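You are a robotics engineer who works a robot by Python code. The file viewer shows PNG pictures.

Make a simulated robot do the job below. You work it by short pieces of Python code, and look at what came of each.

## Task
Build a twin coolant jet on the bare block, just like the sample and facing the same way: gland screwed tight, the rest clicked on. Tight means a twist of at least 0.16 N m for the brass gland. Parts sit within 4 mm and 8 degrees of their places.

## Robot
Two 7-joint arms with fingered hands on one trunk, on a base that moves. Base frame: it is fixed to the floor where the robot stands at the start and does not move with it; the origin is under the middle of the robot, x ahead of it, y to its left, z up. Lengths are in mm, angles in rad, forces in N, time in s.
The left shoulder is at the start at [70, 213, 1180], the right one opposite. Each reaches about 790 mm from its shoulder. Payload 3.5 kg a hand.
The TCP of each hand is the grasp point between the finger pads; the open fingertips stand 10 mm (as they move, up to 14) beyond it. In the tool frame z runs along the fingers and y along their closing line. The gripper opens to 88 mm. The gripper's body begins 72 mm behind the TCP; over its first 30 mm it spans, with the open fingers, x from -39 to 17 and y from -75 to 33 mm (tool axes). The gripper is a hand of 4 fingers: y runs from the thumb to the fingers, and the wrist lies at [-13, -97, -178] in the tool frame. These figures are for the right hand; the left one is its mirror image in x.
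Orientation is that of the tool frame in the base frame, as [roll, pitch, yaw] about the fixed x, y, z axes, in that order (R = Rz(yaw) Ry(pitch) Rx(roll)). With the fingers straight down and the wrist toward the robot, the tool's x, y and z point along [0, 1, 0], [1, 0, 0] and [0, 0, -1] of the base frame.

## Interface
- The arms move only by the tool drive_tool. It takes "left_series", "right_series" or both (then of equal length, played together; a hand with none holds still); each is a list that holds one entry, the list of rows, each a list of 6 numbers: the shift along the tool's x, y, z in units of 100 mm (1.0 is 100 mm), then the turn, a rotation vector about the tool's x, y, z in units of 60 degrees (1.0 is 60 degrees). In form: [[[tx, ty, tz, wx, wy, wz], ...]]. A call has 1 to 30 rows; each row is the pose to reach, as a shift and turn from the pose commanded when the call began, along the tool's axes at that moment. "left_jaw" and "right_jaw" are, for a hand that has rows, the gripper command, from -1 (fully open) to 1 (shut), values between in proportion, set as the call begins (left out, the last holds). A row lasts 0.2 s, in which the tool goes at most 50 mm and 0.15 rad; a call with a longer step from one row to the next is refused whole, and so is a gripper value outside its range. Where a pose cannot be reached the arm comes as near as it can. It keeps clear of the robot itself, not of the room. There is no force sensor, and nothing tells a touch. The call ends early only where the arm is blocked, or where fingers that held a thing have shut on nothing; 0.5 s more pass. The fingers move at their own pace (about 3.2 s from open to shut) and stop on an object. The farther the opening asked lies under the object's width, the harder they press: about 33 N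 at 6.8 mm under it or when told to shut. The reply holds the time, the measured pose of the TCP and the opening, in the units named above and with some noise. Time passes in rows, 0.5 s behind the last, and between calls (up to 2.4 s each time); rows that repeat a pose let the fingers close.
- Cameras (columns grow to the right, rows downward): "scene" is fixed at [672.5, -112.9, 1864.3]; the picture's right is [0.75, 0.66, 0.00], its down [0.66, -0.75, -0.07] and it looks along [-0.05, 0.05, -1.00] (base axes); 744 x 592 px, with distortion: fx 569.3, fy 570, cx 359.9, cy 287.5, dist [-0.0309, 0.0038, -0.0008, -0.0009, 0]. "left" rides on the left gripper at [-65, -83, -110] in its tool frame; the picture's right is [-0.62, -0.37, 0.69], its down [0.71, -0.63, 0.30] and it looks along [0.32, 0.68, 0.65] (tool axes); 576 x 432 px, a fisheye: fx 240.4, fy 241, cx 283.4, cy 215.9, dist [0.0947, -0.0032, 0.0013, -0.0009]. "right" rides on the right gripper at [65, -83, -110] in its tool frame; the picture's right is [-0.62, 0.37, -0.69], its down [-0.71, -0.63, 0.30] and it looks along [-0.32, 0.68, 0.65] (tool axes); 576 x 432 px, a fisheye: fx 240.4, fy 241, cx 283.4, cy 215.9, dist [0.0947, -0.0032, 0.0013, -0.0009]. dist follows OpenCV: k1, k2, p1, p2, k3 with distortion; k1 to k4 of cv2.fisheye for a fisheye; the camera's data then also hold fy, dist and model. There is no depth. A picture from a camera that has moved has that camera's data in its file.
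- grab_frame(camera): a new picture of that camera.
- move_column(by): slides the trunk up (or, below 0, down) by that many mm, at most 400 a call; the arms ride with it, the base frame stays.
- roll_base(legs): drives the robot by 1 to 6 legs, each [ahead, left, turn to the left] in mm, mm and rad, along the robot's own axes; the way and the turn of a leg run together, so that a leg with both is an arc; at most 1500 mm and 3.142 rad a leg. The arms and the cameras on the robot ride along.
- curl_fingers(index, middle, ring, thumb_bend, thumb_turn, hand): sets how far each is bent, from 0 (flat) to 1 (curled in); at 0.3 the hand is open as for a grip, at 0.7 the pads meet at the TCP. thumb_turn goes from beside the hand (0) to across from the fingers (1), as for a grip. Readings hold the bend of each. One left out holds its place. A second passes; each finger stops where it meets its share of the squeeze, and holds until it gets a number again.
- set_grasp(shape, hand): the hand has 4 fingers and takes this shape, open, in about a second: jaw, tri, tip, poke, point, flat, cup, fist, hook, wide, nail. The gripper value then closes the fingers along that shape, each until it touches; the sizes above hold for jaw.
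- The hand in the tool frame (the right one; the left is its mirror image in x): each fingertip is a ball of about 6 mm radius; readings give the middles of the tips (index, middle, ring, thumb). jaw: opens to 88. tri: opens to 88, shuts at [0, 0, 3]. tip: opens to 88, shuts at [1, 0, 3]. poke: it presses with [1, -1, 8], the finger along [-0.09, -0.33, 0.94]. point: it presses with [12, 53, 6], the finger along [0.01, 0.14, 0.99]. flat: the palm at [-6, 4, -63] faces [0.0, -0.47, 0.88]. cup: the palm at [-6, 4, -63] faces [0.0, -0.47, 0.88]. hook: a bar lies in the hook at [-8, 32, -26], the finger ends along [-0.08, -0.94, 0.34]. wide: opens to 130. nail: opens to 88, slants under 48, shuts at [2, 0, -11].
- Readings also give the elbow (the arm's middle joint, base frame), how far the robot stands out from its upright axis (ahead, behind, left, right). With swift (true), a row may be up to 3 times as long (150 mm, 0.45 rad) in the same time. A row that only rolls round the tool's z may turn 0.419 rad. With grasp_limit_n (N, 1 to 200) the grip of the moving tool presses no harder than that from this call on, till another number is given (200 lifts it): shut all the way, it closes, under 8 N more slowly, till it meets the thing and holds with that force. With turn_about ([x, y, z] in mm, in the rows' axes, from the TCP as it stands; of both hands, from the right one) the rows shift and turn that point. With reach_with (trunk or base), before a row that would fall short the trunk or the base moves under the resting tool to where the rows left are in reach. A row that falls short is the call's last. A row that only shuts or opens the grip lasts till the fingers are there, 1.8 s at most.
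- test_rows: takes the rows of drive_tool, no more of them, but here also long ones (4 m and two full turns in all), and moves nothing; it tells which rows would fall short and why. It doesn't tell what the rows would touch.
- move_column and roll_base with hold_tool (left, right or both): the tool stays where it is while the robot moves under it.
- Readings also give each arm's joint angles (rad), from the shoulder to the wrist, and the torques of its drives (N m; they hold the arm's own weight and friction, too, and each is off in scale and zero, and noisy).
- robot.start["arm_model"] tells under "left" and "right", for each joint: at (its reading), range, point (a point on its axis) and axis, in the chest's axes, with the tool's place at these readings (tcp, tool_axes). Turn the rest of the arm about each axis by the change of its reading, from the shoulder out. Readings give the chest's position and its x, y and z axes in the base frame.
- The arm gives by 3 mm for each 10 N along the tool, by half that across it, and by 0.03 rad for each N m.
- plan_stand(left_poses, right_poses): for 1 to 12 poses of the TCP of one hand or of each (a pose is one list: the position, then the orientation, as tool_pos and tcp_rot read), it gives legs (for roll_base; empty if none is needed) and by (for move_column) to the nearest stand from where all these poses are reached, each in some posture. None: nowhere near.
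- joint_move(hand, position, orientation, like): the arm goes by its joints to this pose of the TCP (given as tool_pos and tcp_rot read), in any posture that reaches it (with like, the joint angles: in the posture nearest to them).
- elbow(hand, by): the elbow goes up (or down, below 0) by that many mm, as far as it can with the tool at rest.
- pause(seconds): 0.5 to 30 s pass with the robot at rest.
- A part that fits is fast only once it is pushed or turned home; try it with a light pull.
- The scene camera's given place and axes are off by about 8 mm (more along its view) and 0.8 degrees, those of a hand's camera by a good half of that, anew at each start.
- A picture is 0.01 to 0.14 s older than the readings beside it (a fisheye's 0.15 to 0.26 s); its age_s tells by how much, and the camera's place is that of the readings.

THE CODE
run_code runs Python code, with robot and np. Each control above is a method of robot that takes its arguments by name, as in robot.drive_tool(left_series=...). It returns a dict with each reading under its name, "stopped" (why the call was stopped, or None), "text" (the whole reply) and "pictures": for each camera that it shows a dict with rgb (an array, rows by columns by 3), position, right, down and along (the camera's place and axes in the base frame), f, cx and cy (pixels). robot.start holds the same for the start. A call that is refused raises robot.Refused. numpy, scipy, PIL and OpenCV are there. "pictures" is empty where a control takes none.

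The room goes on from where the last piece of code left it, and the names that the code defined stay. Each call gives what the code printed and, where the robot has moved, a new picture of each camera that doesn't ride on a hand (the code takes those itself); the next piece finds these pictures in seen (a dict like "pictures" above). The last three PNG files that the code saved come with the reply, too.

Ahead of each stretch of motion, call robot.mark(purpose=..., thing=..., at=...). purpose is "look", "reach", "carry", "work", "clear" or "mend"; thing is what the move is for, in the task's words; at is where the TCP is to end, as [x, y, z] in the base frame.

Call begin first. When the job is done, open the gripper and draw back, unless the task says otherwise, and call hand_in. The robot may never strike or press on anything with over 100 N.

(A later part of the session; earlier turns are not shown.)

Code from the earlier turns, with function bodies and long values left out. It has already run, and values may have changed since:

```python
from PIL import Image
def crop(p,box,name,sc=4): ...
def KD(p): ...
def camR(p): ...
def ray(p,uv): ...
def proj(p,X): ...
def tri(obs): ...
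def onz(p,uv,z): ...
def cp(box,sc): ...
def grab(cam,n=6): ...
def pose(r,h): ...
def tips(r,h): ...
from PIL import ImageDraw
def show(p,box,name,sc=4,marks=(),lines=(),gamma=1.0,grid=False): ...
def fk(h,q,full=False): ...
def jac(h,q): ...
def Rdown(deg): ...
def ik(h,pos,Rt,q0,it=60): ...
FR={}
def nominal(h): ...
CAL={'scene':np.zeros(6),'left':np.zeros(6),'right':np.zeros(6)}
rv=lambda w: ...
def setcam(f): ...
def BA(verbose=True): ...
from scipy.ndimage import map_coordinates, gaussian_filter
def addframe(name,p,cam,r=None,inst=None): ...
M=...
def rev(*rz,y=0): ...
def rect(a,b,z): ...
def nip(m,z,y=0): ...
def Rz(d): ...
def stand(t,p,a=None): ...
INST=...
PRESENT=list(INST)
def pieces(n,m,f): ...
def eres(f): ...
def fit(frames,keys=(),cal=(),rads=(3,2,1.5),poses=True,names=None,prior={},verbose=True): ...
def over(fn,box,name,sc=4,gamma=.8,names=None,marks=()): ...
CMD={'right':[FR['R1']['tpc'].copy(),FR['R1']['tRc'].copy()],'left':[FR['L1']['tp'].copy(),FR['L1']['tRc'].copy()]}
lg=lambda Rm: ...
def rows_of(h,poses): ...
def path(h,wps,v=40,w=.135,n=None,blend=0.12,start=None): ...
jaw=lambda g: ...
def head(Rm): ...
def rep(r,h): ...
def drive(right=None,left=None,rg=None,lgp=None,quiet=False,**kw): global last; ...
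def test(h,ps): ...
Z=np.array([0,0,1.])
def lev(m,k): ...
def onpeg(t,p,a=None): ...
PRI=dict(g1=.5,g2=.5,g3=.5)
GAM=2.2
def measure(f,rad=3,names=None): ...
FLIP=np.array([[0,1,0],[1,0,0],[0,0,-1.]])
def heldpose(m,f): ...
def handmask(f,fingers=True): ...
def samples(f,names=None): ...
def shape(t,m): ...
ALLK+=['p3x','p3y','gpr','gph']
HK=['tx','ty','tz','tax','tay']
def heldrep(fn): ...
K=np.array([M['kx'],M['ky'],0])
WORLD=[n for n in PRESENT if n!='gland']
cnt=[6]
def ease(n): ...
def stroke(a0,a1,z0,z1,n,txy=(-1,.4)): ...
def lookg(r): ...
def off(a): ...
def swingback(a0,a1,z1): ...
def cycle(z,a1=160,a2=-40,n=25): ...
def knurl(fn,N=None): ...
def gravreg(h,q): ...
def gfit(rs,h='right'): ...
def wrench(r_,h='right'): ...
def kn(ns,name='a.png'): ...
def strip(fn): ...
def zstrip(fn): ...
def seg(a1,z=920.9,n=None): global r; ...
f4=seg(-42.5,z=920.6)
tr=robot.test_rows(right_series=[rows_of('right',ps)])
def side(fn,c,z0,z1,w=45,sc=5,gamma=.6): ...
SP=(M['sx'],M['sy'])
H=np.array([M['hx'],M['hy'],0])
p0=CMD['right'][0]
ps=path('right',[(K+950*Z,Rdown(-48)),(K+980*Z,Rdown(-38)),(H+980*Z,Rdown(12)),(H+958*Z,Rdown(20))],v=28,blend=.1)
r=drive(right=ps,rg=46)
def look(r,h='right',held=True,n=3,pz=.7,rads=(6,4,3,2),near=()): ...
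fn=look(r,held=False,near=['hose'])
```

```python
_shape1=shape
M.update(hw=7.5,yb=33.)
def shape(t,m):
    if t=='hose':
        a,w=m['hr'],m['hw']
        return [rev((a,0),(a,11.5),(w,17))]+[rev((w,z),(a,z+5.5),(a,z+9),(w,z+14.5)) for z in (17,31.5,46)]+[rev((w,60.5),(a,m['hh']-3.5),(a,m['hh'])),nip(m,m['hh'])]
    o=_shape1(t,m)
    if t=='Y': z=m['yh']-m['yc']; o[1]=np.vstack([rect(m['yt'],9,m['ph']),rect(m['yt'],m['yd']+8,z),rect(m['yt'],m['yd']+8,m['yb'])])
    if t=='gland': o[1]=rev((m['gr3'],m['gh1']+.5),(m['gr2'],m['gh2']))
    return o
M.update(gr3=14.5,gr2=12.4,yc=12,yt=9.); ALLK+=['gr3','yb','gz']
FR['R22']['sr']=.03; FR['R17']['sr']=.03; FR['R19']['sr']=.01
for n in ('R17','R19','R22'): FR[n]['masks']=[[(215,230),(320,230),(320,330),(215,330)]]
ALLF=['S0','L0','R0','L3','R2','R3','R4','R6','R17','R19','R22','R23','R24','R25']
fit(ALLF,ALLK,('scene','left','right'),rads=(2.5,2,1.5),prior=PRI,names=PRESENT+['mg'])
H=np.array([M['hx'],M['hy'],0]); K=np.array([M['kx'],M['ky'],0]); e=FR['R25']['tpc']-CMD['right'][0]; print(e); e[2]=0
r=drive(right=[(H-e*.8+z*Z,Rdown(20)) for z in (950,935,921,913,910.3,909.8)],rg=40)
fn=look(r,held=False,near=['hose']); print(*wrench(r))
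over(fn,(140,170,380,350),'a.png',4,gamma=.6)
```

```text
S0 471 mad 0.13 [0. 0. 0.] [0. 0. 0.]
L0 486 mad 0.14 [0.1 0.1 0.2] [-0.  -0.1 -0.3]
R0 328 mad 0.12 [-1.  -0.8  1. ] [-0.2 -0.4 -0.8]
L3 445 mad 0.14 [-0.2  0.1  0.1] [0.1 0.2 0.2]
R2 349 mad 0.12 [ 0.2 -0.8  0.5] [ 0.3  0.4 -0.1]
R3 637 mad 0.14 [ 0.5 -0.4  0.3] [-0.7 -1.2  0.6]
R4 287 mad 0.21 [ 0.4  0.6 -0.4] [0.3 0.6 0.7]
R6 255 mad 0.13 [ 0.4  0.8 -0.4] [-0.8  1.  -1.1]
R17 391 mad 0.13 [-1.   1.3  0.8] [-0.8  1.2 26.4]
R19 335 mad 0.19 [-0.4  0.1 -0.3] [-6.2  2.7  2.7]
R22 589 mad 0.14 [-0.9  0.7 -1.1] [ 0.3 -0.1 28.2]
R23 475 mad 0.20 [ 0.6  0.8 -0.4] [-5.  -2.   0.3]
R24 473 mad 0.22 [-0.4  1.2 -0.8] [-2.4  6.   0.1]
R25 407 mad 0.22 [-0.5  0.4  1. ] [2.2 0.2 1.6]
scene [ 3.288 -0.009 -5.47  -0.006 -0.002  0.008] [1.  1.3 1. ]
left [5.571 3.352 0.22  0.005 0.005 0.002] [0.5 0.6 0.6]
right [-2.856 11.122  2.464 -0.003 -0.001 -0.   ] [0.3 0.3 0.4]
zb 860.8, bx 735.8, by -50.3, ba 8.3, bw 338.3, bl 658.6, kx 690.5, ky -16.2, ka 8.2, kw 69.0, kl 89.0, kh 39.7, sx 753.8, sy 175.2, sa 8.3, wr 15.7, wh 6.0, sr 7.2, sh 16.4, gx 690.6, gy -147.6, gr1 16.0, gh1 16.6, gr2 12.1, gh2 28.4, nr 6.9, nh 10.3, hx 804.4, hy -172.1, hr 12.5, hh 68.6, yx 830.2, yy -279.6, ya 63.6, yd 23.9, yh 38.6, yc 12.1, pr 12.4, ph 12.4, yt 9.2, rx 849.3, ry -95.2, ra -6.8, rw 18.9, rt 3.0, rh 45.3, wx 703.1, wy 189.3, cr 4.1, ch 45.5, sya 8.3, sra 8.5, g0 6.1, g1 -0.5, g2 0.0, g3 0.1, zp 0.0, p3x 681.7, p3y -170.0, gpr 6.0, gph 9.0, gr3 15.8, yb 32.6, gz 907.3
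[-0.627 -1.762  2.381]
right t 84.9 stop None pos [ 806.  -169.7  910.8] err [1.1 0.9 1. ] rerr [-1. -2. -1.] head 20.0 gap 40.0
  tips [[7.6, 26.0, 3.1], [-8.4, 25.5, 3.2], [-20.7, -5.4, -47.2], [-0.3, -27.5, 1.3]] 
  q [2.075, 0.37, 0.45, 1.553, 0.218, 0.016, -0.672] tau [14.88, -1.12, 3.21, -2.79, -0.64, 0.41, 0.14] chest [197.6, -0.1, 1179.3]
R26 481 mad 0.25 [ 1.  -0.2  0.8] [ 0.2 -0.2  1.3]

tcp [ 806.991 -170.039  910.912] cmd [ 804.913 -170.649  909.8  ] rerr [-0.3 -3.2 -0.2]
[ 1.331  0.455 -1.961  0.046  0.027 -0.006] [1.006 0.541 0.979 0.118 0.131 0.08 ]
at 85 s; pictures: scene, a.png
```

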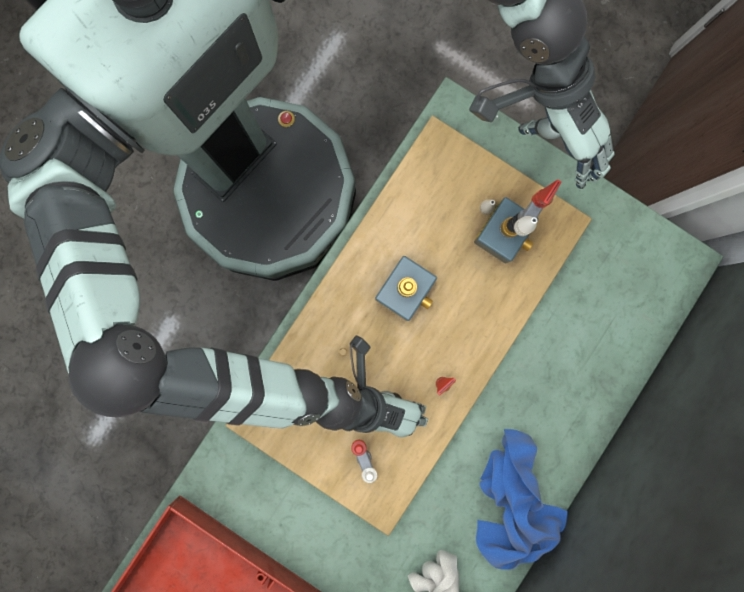

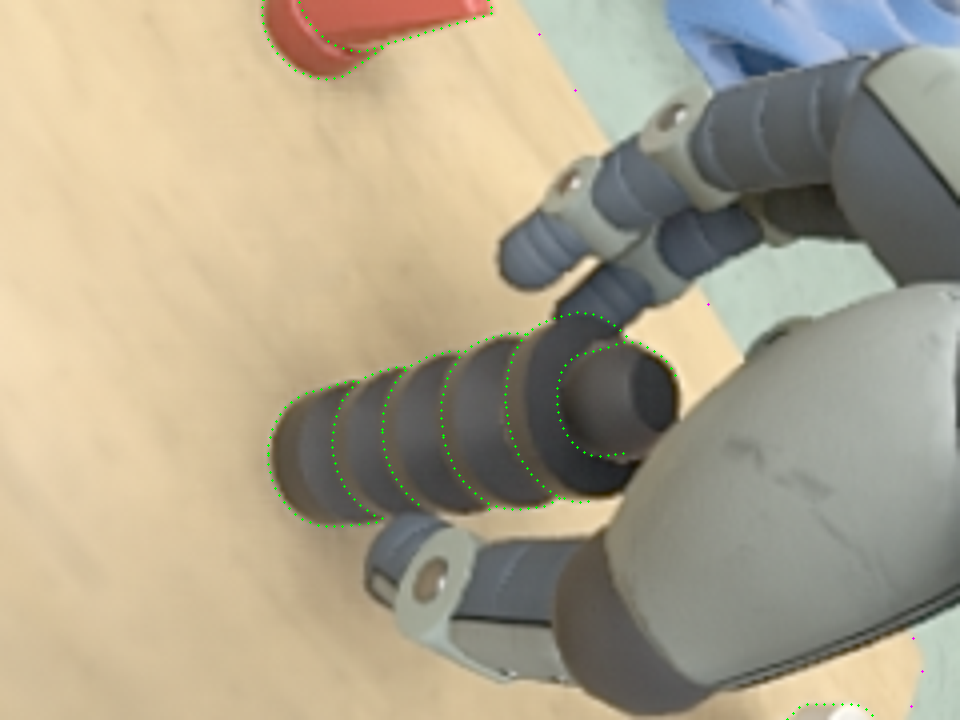

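```python
c=CMD['right'][0]+[-2.2,-1.8,-.5]
r=drive(right=[(c,Rdown(20))]*6,rg=0)
fn=look(r,held=False,near=['hose']); print(*wrench(r))
over(fn,(140,170,380,350),'a.png',4,gamma=.6)
```

```text
right t 86.6 stop None pos [ 803.8 -173.2  910.5] err [ 1.1 -0.8  1.2] rerr [-1. -2. -1.] head 20.0 gap 14.8
  tips [[8.1, 13.2, 4.0], [-7.4, 11.9, 3.4], [-21.1, -5.9, -48.8], [-0.2, -16.9, 1.5]] 
  q [2.08, 0.379, 0.445, 1.567, 0.213, 0.024, -0.677] tau [14.87, -0.86, 3.57, -2.62, -0.59, 0.4, 0.07] chest [197.7, -0.1, 1179.3]
R27 424 mad 0.52 [0.5 0.7 0.3] [-0.3  9.  -3.3]

tcp [ 803.888 -172.135  909.875] cmd [ 802.713 -172.449  909.3  ] rerr [-1.   6.9 -5.4]
[ 0.599  0.236 -1.176  0.006 -0.012  0.038] [1.008 0.544 0.988 0.118 0.131 0.08 ]
at 87 s; pictures: scene, a.png
```

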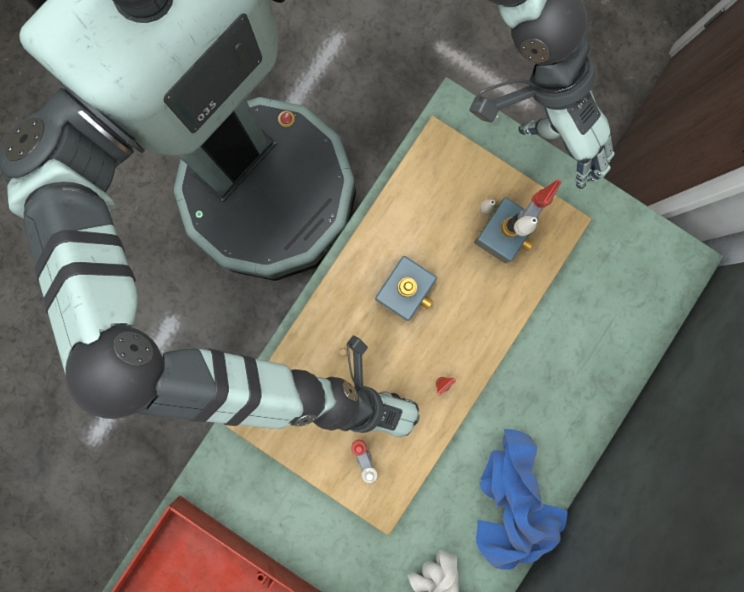

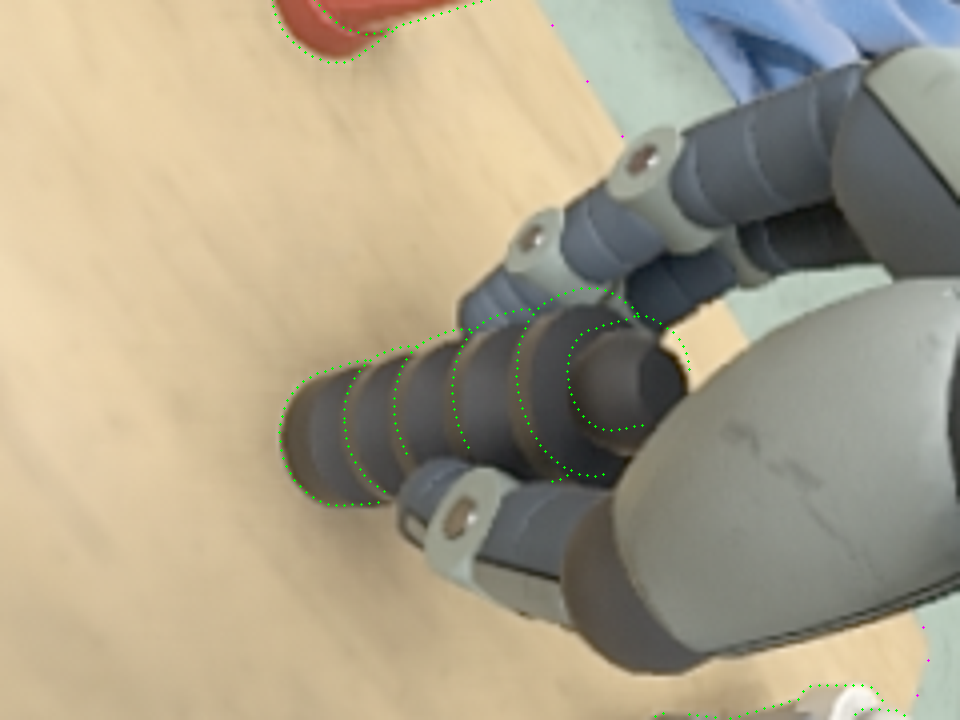

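```python
robot.mark(purpose='carry',thing='black hose',at=[690,-16,985])
ps=[(c+z*Z,Rdown(20)) for z in (5,13)]
ps+=path('right',[(H+990*Z,Rdown(23)),(K+1022*Z,Rdown(44)),(K+1009*Z,Rdown(45))],v=30,start=ps[-1],blend=.1)+[(K+1008*Z,Rdown(45))]
r=drive(right=ps)
WORLD.remove('hose'); INST['held']=('hose',heldpose); M.update(tx=0,ty=-.5,tz=49,tax=0,tay=0)
fn=look(r); print(*wrench(r))
over(fn,(110,150,380,360),'a.png',4,gamma=.6)
```

```text
right t 90.6 stop None pos [ 690.   -17.1 1009. ] err [-0.5 -0.9  1. ] rerr [-0.  0. -1.] head 44.9 gap 13.5
  tips [[8.1, 13.2, 4.0], [-7.9, 11.9, 3.2], [-21.5, -3.7, -54.9], [-0.2, -16.9, 1.5]] 
  q [2.379, 0.248, 0.667, 1.929, 0.265, -0.04, -0.674] tau [11.84, 1.77, 3.63, -2.91, -0.58, 0.37, 0.1] chest [197.3, 0.8, 1179.6]
R28 595 mad 0.14 [-0.2  0.9 -1.1] [ 0.1 -2.3 -0.3]

R28 100 mad 0.22 [-0.2  0.9 -1.1] [ 0.1 -2.3 -0.3]
tx -0.5±0.2, ty -0.1±0.2, tz 48.6±0.5, tax -1.0±0.3, tay -0.5±0.2
tcp [ 690.012  -15.404 1007.843] cmd [ 690.524  -16.154 1008.   ] held base [690.424 -15.757 959.266] axis deg [-1.18  -0.405] yaw 44.9
tcp [ 690.012  -15.404 1007.843] cmd [ 690.524  -16.154 1008.   ] rerr [ 0.7 -2.5 -1.6]
[ 0.394 -0.196 -0.738  0.115  0.042  0.064] [0.822 0.71  0.925 0.127 0.124 0.081]
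at 91 s; pictures: scene, a.png
```

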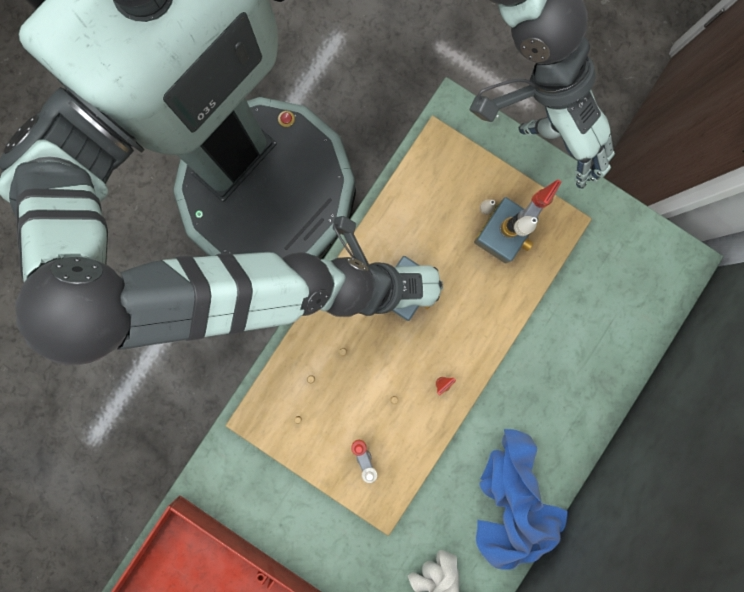

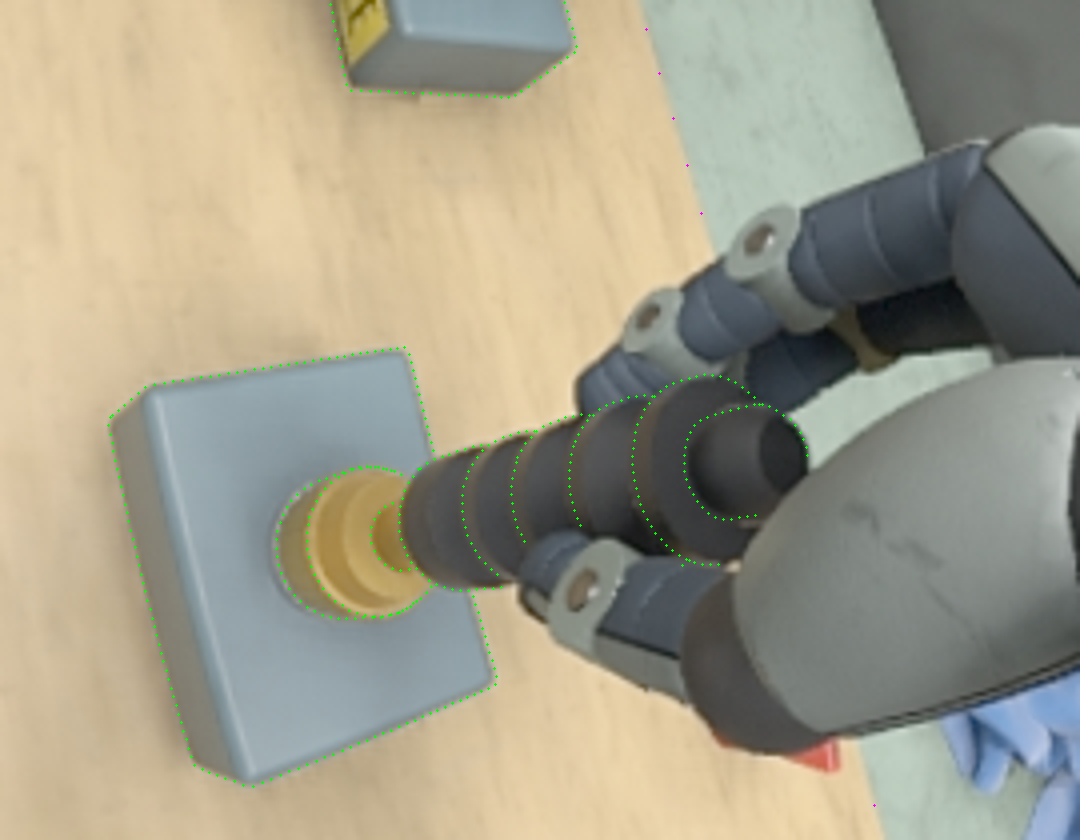

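```python
def aim(fn,target,yaw=None,gain=1.):
    # commanded pose that puts the held part's base at target, upright (and at yaw)
    f=FR[fn]; h=f['cam']; p,Rm=INST['held'][1](M,f); w=np.cross(Rm[:,2],Z)*gain; D=rv(w)
    if yaw is not None: Q=D@Rm; D=Rz(yaw-np.degrees(np.arctan2(Q[1,0],Q[0,0])))@D
    return np.array(target,float)+D@(f['tpc']-p)-(f['tpc']-CMD[h][0]), D@CMD[h][1]
pH,RH=aim(fn,K+935.3*Z+[-.4,0,0]); print(pH)
r=drive(right=[(pH+z*Z,RH) for z in (19,14,10,6.5,3.5,1,0)])
fn=look(r); print(*wrench(r))
over(fn,(160,200,350,340),'a.png',5,gamma=.6)
```

```text
[691.225 -16.209 984.029]
right t 92.5 stop None pos [691.7 -15.  984.7] err [0.5 1.2 0.7] rerr [-3. -9. -2.] head 44.9 gap 13.5
  tips [[8.1, 13.2, 4.0], [-7.9, 11.9, 3.2], [-21.5, -3.7, -54.9], [-0.2, -16.9, 1.5]] 
  q [2.321, 0.225, 0.648, 1.909, 0.251, -0.01, -0.689] tau [11.61, 0.72, 3.08, -2.89, -0.44, 0.19, 0.05] chest [197.1, 0.9, 1179.6]
R29 583 mad 0.14 [-1.1  0.  -0.5] [ 0.6 -0.3 -0.4]

R29 98 mad 0.26 [-1.1  0.  -0.5] [ 0.6 -0.3 -0.4]
tx 0.1±0.2, ty -0.4±0.2, tz 48.5±0.5, tax -0.7±0.3, tay 0.1±0.2
tcp [690.978 -15.996 983.836] cmd [691.225 -16.209 984.029] held base [690.033 -16.649 935.35 ] axis deg [ 0.243 -0.014] yaw 44.9
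tcp [690.978 -15.996 983.836] cmd [691.225 -16.209 984.029] rerr [-2.9 -9.  -1.5]
[ 1.618  0.633 -3.194  0.013  0.183  0.132] [0.816 0.704 0.957 0.128 0.124 0.079]
at 92 s; pictures: scene, a.png
```

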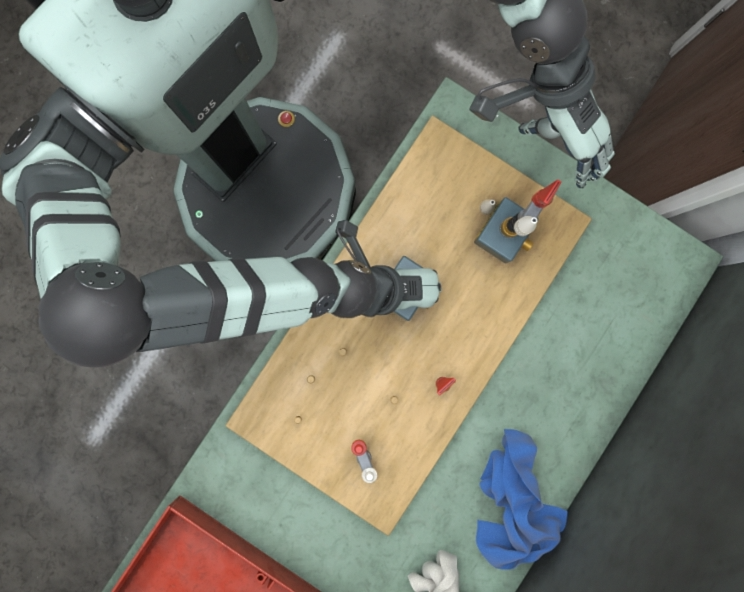

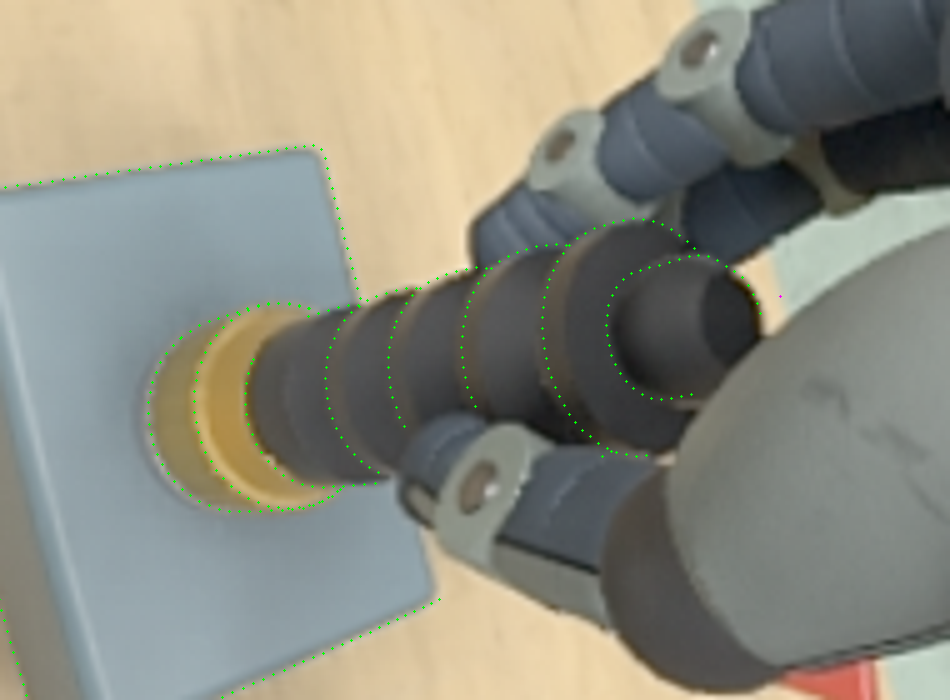

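```python
robot.mark(purpose='work',thing='black hose',at=[690,-16,983])
r=drive(right=[(pH+z*Z,RH) for z in (-2,-4,-6,-7.5,-8)])
fn=look(r,pz=2); print(*wrench(r))
M['hz']=935.; INST['mh']=('hose',lambda m,f:(np.array([m['kx'],m['ky'],m['hz']]),Rz(0)))
def onaxis(fn,name,key):
    f=FR[fn]; old=f['inst']; f['inst']=[n for n in old if n not in('held',name)]+[name]; f['near']=(name,); fit([fn],key,poses=False,names=[name],rads=(4,3,2,1.5),verbose=False); f['inst']=old; print(fn,[(k,round(M[k],2)) for k in key])
onaxis('R29','mh',['hz']);onaxis(fn,'mh',['hz'])
over(fn,(160,200,350,340),'a.png',5,gamma=.6)
```

```text
right t 93.5 stop None pos [692.7 -15.9 982.2] err [1.5 0.3 6.2] rerr [  1. -13.  -4.] head 44.8 gap 12.4
  tips [[8.0, 10.4, 4.4], [-7.3, 11.7, 3.7], [-21.5, -3.7, -54.9], [0.9, -17.7, 1.9]] 
  q [2.311, 0.222, 0.646, 1.902, 0.246, -0.002, -0.691] tau [6.67, -0.52, 1.16, 0.19, 0.23, -0.39, 0.04] chest [195.3, 0.1, 1180.5]
R30 586 mad 0.14 [0.1 0.6 0.4] [-2.1 -0.4 -1.1]

R30 75 mad 0.33 [0.1 0.6 0.4] [-2.1 -0.4 -1.1]
tx 0.8±0.4, ty -1.3±0.5, tz 48.6±0.6, tax 0.3±0.5, tay 0.3±0.4
tcp [692.347 -15.609 981.684] cmd [691.225 -16.209 976.029] held base [690.578 -16.347 933.107] axis deg [0.87  0.435] yaw 44.8
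tcp [692.347 -15.609 981.684] cmd [691.225 -16.209 976.029] rerr [ -0.9 -13.7  -4.1]
[  1.044   2.155 -14.832   0.091   0.001   0.042] [0.819 0.706 0.959 0.127 0.123 0.079]
R29 [('hz', 935.3)]
R30 [('hz', 934.43)]
at 94 s; pictures: scene, a.png
```

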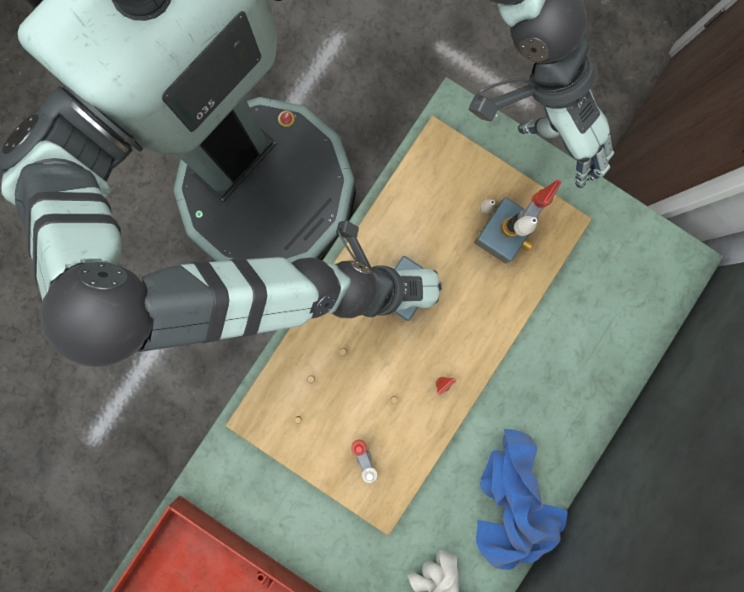

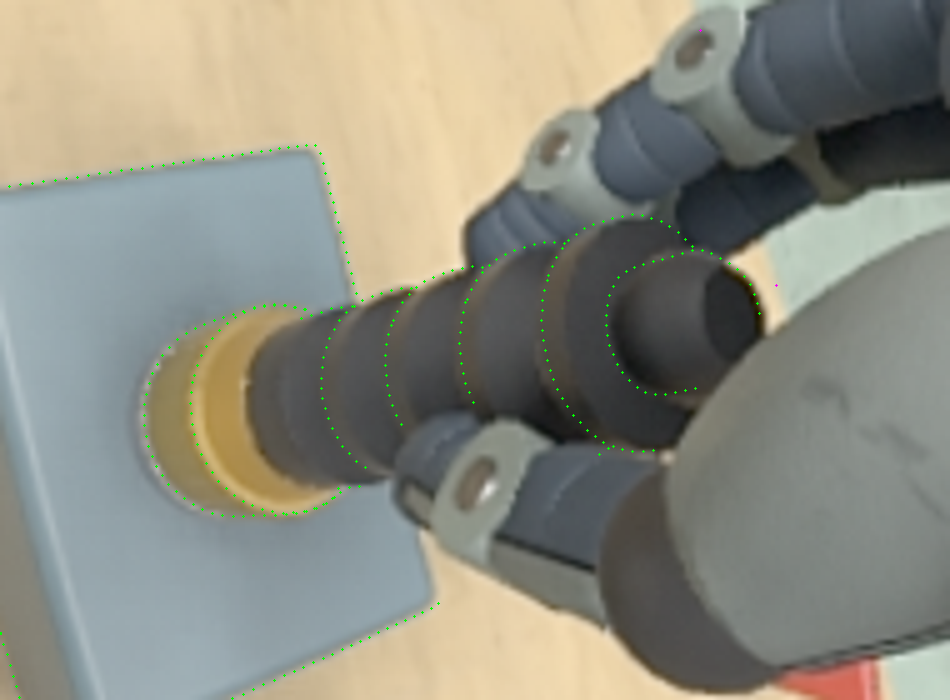

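```python
r=drive(right=[(pH+z*Z,RH) for z in (-4,-1,1,1.8,2)])
fn=look(r,pz=2); print(*wrench(r)); onaxis(fn,'mh',['hz'])
Image.fromarray(np.hstack([side(n,K,860,1030,25) for n in ('R29','R30',fn)])).save('a.png')
```

```text
right t 95.0 stop None pos [690.6 -15.4 984.8] err [-0.6  0.8 -1.2] rerr [-5. -6.  1.] head 45.0 gap 12.2
  tips [[7.5, 12.1, 4.8], [-7.3, 12.2, 3.9], [-21.5, -3.7, -54.9], [0.2, -15.0, 1.2]] 
  q [2.325, 0.225, 0.646, 1.915, 0.25, -0.009, -0.688] tau [14.6, 2.8, 3.98, -3.71, -0.65, 0.54, 0.08] chest [197.2, 1.0, 1180.8]
R31 586 mad 0.14 [ 0.1  0.2 -1.1] [ 0.7 -0.3 -1.8]

R31 84 mad 0.28 [ 0.1  0.2 -1.1] [ 0.7 -0.3 -1.8]
tx 0.3±0.2, ty -0.6±0.3, tz 47.8±0.7, tax -1.3±0.3, tay -0.3±0.3
tcp [691.285 -15.695 983.267] cmd [691.225 -16.209 986.029] held base [690.024 -16.395 935.485] axis deg [-0.332 -0.11 ] yaw 44.9
tcp [691.285 -15.695 983.267] cmd [691.225 -16.209 986.029] rerr [-3.9 -7.2 -1.5]
[-0.288 -2.36   4.967  0.129  0.068  0.095] [0.815 0.704 0.96  0.128 0.124 0.078]
R31 [('hz', 934.53)]
at 95 s; pictures: scene, a.png
```

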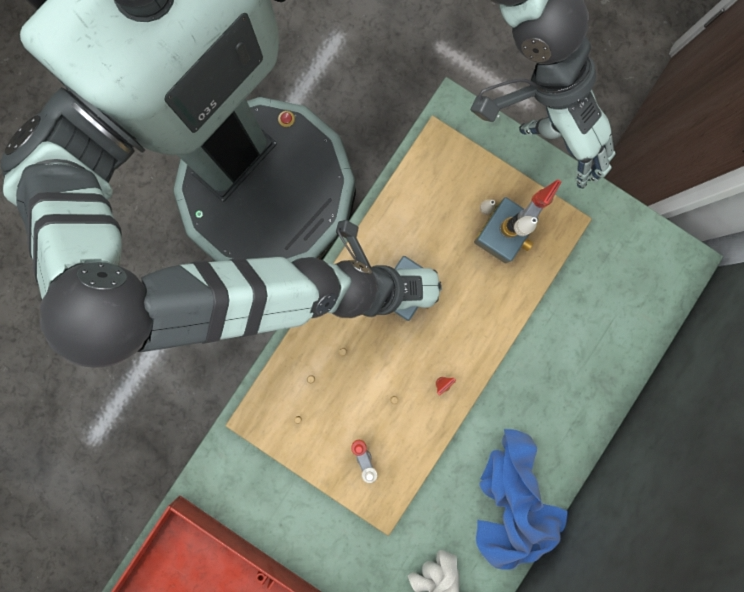

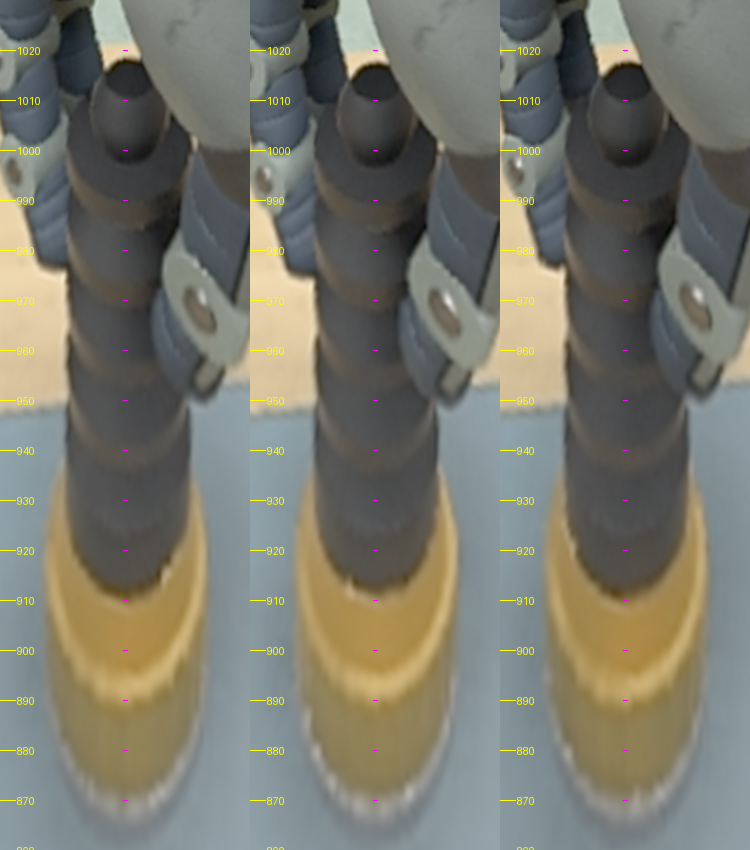

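```python
WORLD.append('mh'); M['hz']=934.5
Yp=np.array([M['yx'],M['yy'],0]); RY=Rdown(M['ya'])
test('right',[(K+1045*Z,Rdown(45)),(Yp+980*Z,RY),(Yp+888*Z,RY)])
robot.mark(purpose='clear',thing='black hose',at=[690,-16,1040])
r=drive(right=[(pH-1*Z,RH)]*3+[(pH+z*Z,RH) for z in (6,24,46)],rg=42)
robot.mark(purpose='reach',thing='Y piece',at=[830,-280,889])
ps=path('right',[(K*.8+Yp*.2+1045*Z,Rdown(48)),(Yp+975*Z,RY),(Yp+920*Z,RY)],v=36,blend=.1)+[(Yp+918*Z,RY)]
r=drive(right=ps,rg=38)
fn=look(r,held=False,near=['Y']); print(*wrench(r))
over(fn,(110,170,380,380),'a.png',4,gamma=.8)
```

```text
every row is in reach
right fingertips at the last pose, as now bent (base frame): [[830.0, -266.0, 886.0], [842.0, -272.0, 886.0], [847.0, -293.0, 945.0], [824.0, -294.0, 888.0]]
right t 96.7 stop None pos [ 690.5  -17.3 1029.6] err [-0.7 -1.1 -0.4] rerr [-4. -7. -1.] head 44.9 gap 42.6
  tips [[6.7, 26.9, 2.8], [-6.5, 26.5, 3.2], [-21.1, -6.2, -47.3], [-0.7, -27.8, 3.0]] 
  q [2.428, 0.243, 0.67, 1.906, 0.278, -0.12, -0.654] tau [11.88, 1.6, 3.32, -3.49, -0.49, 0.3, 0.05] chest [196.6, -0.6, 1180.1]
right t 100.4 stop None pos [ 829.9 -280.6  919.3] err [-0.3 -1.   1.3] rerr [ 0. -6. -1.] head 63.6 gap 36.9
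  tips [[6.5, 24.6, 3.7], [-6.6, 25.0, 2.9], [-21.2, -5.7, -46.1], [-0.3, -25.8, 2.9]] 
  q [1.815, 0.529, 0.44, 0.862, -0.162, -0.911, -1.401] tau [16.46, -0.59, 2.73, -3.44, -0.6, 0.11, 0.12] chest [198.3, -0.2, 1178.9]
R32 360 mad 0.25 [ 0.  -0.8 -1.7] [ 0.9 -0.6  0.1]

tcp [ 830.388 -281.756  917.072] cmd [ 830.247 -279.638  918.   ] rerr [ 2.8 -7.6 -0.5]
[-0.547 -0.663 -0.112  0.056 -0.046 -0.037] [0.889 0.479 0.655 0.133 0.14  0.088]
at 100 s; pictures: scene, a.png
```

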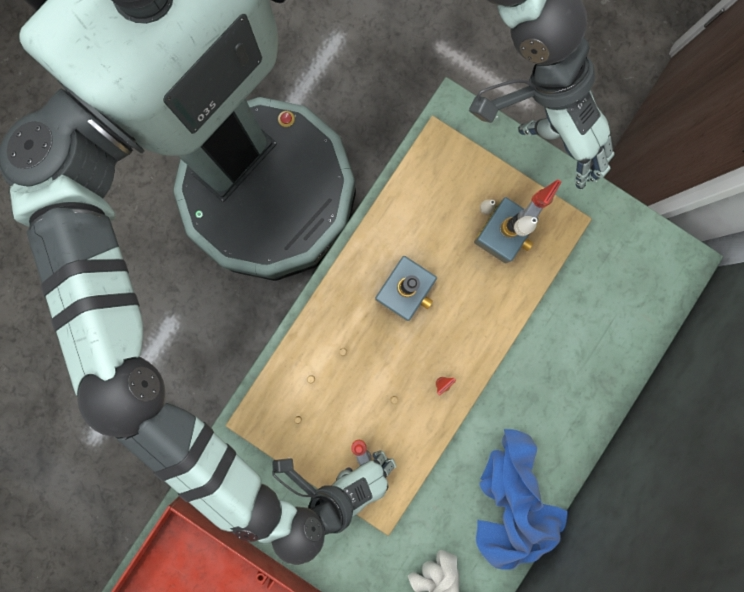

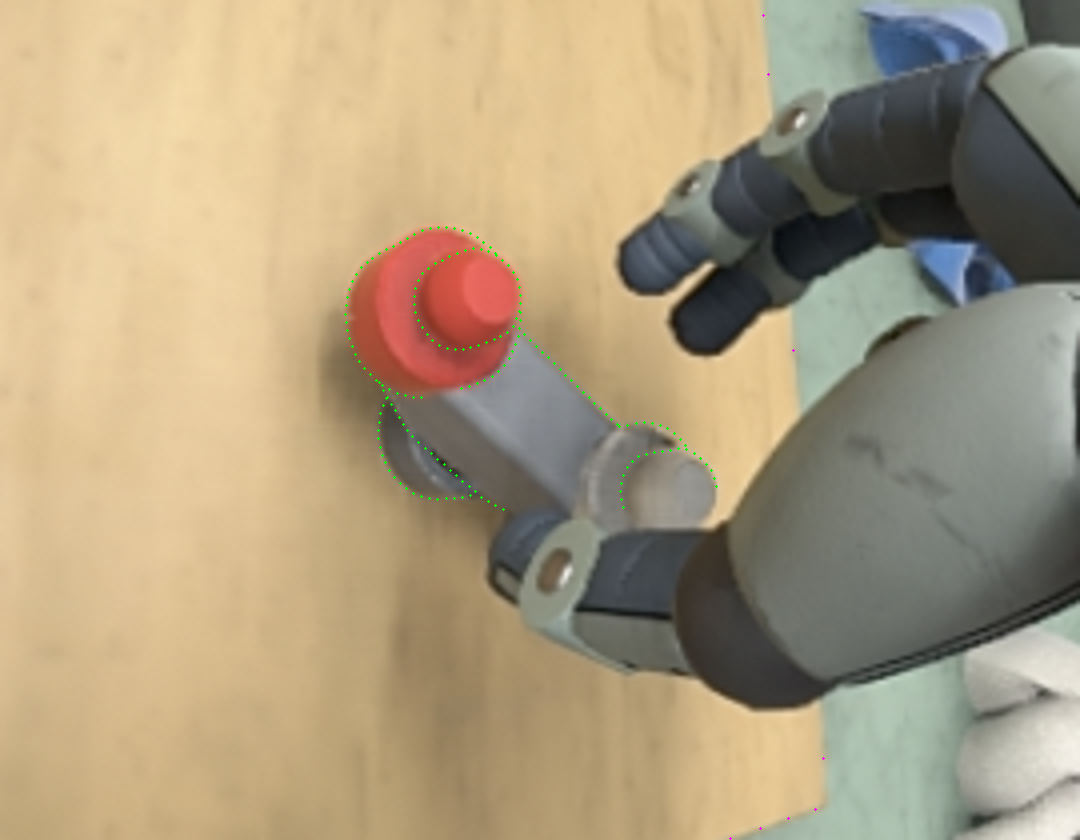

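```python
fit(ALLF+['R26','R28','R32'],[k for k in ALLK],('scene','left','right'),rads=(2,1.5),prior=PRI,names=PRESENT+['mg'],verbose=False)
Yp=np.array([M['yx'],M['yy'],0]); K=np.array([M['kx'],M['ky'],0]); e=FR['R32']['tpc']-CMD['right'][0]; print(Yp,K,e,M['ya'],CAL['right'],M['zb']); e[2]=0
c=Yp-.7*e
r=drive(right=[(c+z*Z,RY) for z in (911,900,892,888.5,888)])
fn=look(r,held=False,near=['Y']); e=FR[fn]['tpc']-(Yp+887.3*Z); print(e)
c=CMD['right'][0]-(e*.8 if np.linalg.norm(e)>1.2 else 0)
r=drive(right=[(c,RY)]*5,rg=0)
fn=look(r,held=False,near=['Y']); print(*wrench(r))
over(fn,(140,170,380,370),'a.png',4,gamma=.8)
```

```text
[ 830.383 -279.771    0.   ] [690.575 -16.147   0.   ] [ 0.071 -2.269 -0.639] 63.34354915477962 [-2.863 11.131  2.537 -0.003 -0.001 -0.   ] 860.7732983291024
right t 101.7 stop None pos [ 830.7 -278.5  891.6] err [ 0.4 -0.3  3.6] rerr [ 2. -7. -1.] head 63.6 gap 36.9
  tips [[6.5, 24.6, 3.7], [-6.6, 25.0, 2.9], [-21.2, -5.7, -46.1], [-0.3, -25.8, 2.9]] 
  q [1.731, 0.513, 0.461, 0.81, -0.185, -0.892, -1.407] tau [16.12, -0.72, 3.04, -3.68, -0.6, 0.03, 0.12] chest [198.4, -0.1, 1178.9]
R33 310 mad 0.22 [-0.4 -0.3 -0.8] [-0.   0.5  0. ]

tcp [ 830.124 -278.371  889.255] cmd [ 830.333 -278.182  888.   ] rerr [ 2.3 -6.1 -0.7]
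[-0.259  1.4    1.955]
right t 103.2 stop None pos [ 831.6 -279.9  889.1] err [ 1.1 -0.6  2.7] rerr [ 1. -6. -5.] head 63.4 gap 12.2
  tips [[7.8, 11.5, 3.2], [-7.4, 13.1, 2.2], [-21.4, -5.3, -48.8], [-0.9, -13.4, 1.6]] 
  q [1.724, 0.515, 0.463, 0.801, -0.188, -0.895, -1.408] tau [15.9, 0.34, 2.5, -3.56, -0.61, 0.09, 0.09] chest [198.5, -0.1, 1178.8]
R34 295 mad 0.46 [0.4 1.7 1. ] [-8.2  2.   1.2]

tcp [ 831.312 -278.27   889.173] cmd [ 830.541 -279.302  886.436] rerr [-7.1 -4.6 -2.3]
[-0.479 -1.067 -0.612  0.139 -0.057  0.008] [0.892 0.474 0.671 0.134 0.14  0.088]
at 103 s; pictures: scene, a.png
```

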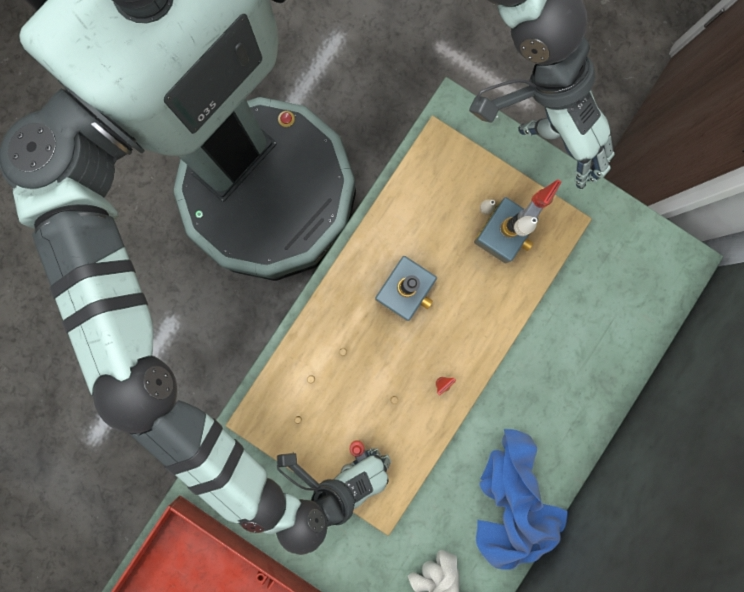

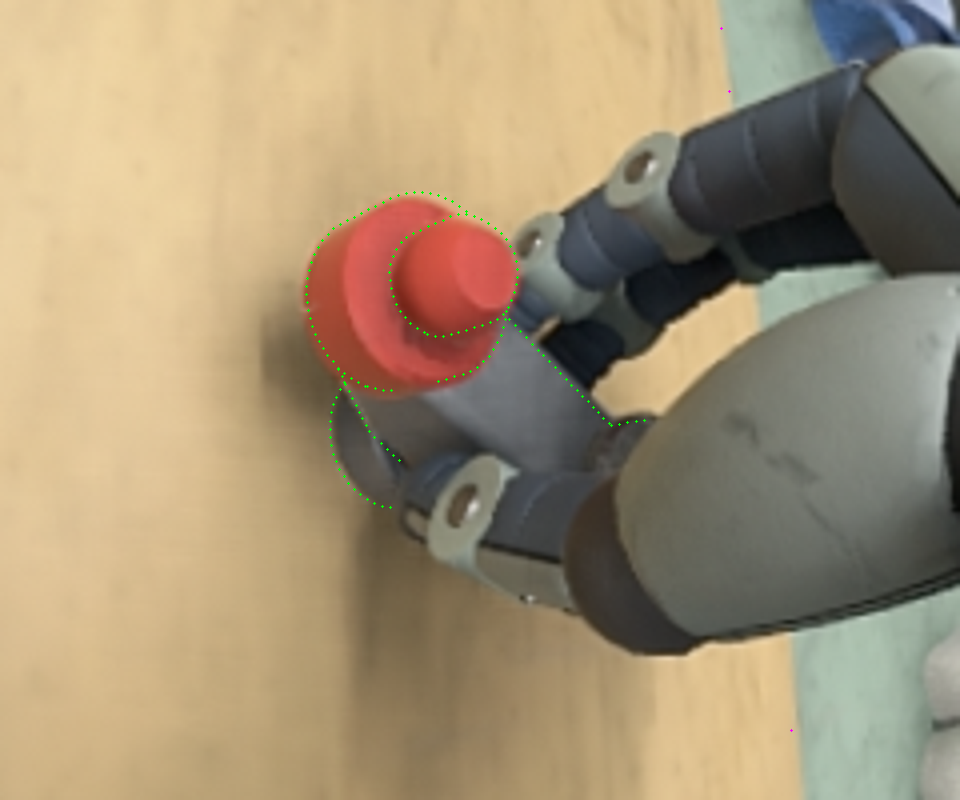

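```python
robot.mark(purpose='carry',thing='Y piece',at=[690,-16,1031])
R8_=Rdown(8.3)
ps=[(c+z*Z,RY) for z in (6,15)]
ps+=path('right',[(Yp+975*Z,Rdown(60)),(K*.8+Yp*.2+1070*Z,Rdown(18)),(K+1066*Z,R8_),(K+1053*Z,R8_)],v=34,start=ps[-1],blend=.08)+[(K+1052*Z,R8_)]
r=drive(right=ps)
WORLD.remove('Y'); INST['held']=('Y',heldpose); M.update(tx=0,ty=0,tz=28,tax=0,tay=0,taz=-2); HK=['tx','ty','tz','tax','tay','taz']
fn=look(r,pz=1); print(*wrench(r))
over(fn,(100,150,380,360),'a.png',4,gamma=.7)
```

```text
right t 107.8 stop None pos [ 688.6  -15.8 1051.5] err [-2.   0.3 -0.5] rerr [-7. -4.  5.] head 8.6 gap 10.0
  tips [[4.2, 10.8, 4.1], [-8.6, 11.3, 3.0], [-21.5, -2.7, -54.0], [1.0, -14.1, 2.7]] 
  q [2.534, 0.058, 0.805, 1.95, 0.689, -0.033, 0.094] tau [11.57, 3.51, 2.59, -3.49, 0.07, 0.45, 0.11] chest [197.5, 1.2, 1178.7]
R35 518 mad 0.13 [0.2 0.9 0.1] [0.6 1.8 1.7]

R35 147 mad 0.32 [0.2 0.9 0.1] [0.6 1.8 1.7]
tx -1.9±0.2, ty -1.8±0.3, tz 26.9±0.3, tax 0.9±0.5, tay -3.5±0.3, taz 4.9±0.3
tcp [ 689.323  -15.6   1051.256] cmd [ 690.575  -16.147 1052.   ] held base [ 687.85   -17.884 1024.367] axis deg [0.378 3.969] yaw 3.8
tcp [ 689.323  -15.6   1051.256] cmd [ 690.575  -16.147 1052.   ] rerr [-6.1 -2.1  7.4]
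[-0.838 -0.489  1.158  0.047  0.021  0.015] [0.851 0.618 0.876 0.129 0.124 0.086]
at 108 s; pictures: scene, a.png
```

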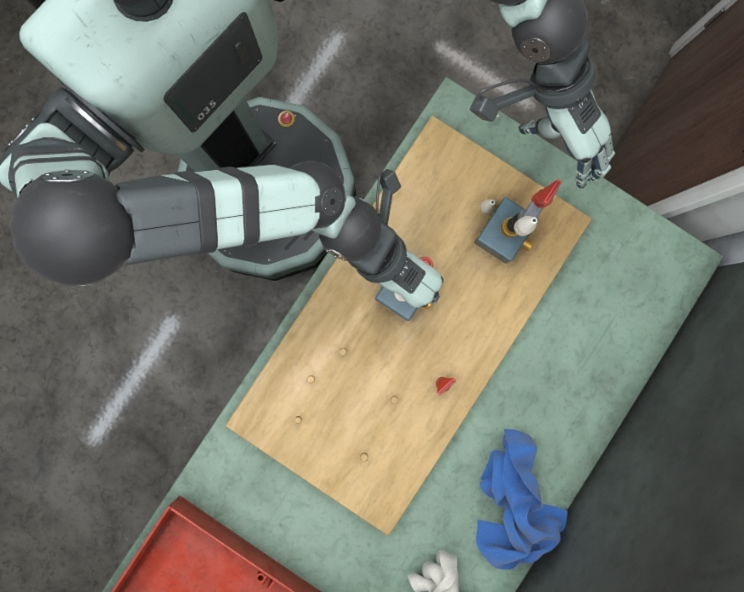

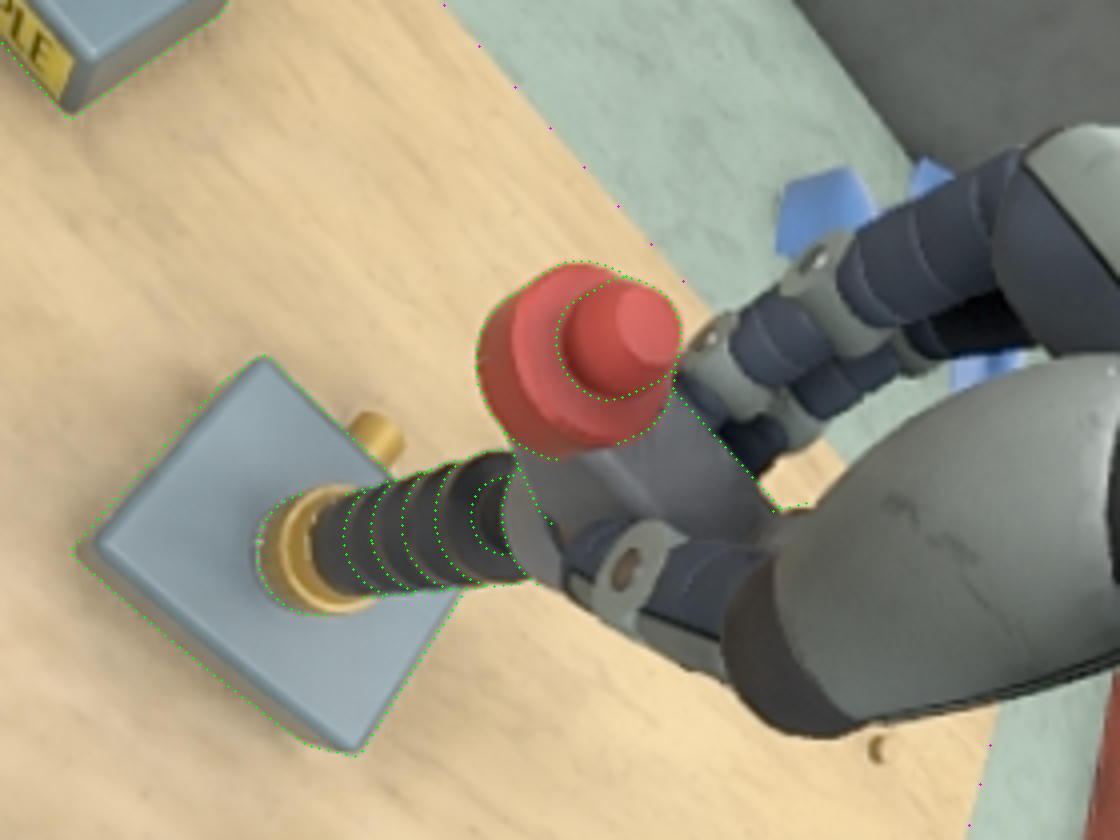

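```python
HF=['R35']
def heldpose(m,f):
    g=FR[f.get('via',f['name'])]; return g['tpc']+g['tRc']@[m['tx'],m['ty'],m['tz']], g['tRc']@rv(np.radians([m['tax'],m['tay'],m['taz']]))@FLIP
INST['held']=('Y',heldpose)
def aux(fn,cam,n=3):
    nm=cam[0].upper()+'x'+fn; f=addframe(nm,grab(cam,n),cam,last,inst=FR[fn]['inst']); f['via']=fn; return nm
s1=aux('R35','scene'); l1=aux('R35','left')
fit([l1],names=['sblock','sw','sr','sY','sh','red','board','white'])
a=over(s1,(380,240,460,320),None,7,names=['held']); b=over(l1,(476,130,576,270),None,4,names=['held','mh'])
Image.fromarray(np.hstack([a,b])).save('a.png')
Image.fromarray(np.hstack([show(FR['R33'],(205,205,315,315),None,5,gamma=.55),show(FR['R35'],(205,205,315,315),None,5,gamma=.55)])).save('b.png')
```

```text
LxR35 298 mad 0.13 [0.4 0.5 0.2] [-0.2 -0.2 -0.1]
at 108 s; pictures: a.png, b.png
```

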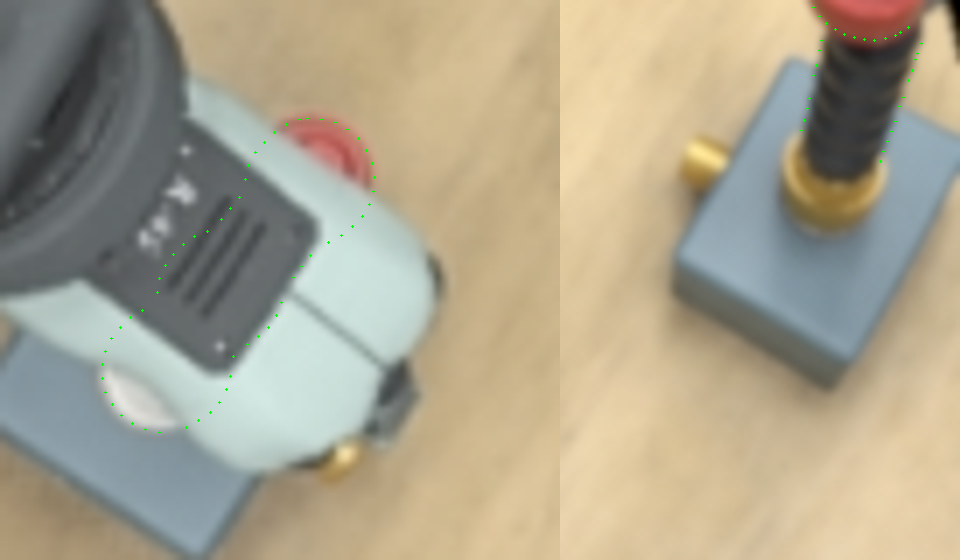

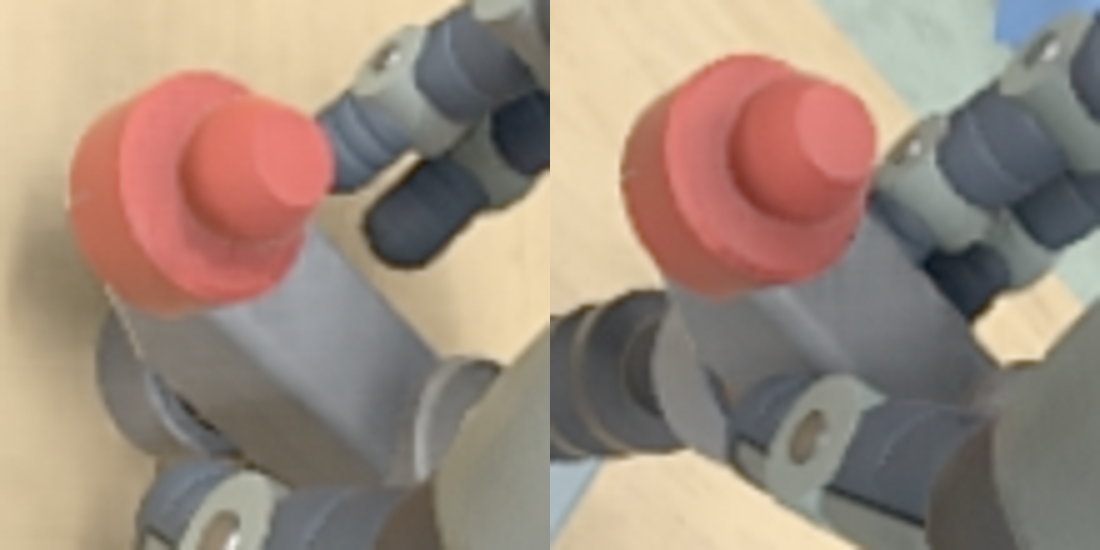

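```python
c7=cp((380,240),7)
FR[s1]['masks']=[[c7(255,125),c7(395,212),c7(200,432),c7(88,360)]]
fit(['R35',s1],HK,poses=False,names=['held'],rads=(2,1.5,1.5),prior=dict(tz=2)); heldrep('R35')
over(l1,(486,80,576,170),'a.png',8,names=['held','mh'])
```

```text
R35 149 mad 0.26 [0.2 0.9 0.1] [0.6 1.8 1.7]
SxR35 18 mad 0.13 [0. 0. 0.] [0. 0. 0.]
tx -1.7±0.2, ty -2.0±0.3, tz 26.5±0.3, tax 0.6±0.4, tay -3.6±0.3, taz 5.1±0.3
tcp [ 689.323  -15.6   1051.256] cmd [ 690.575  -16.147 1052.   ] held base [ 687.652  -17.788 1024.776] axis deg [0.121 3.972] yaw 3.7
at 108 s; pictures: a.png
```

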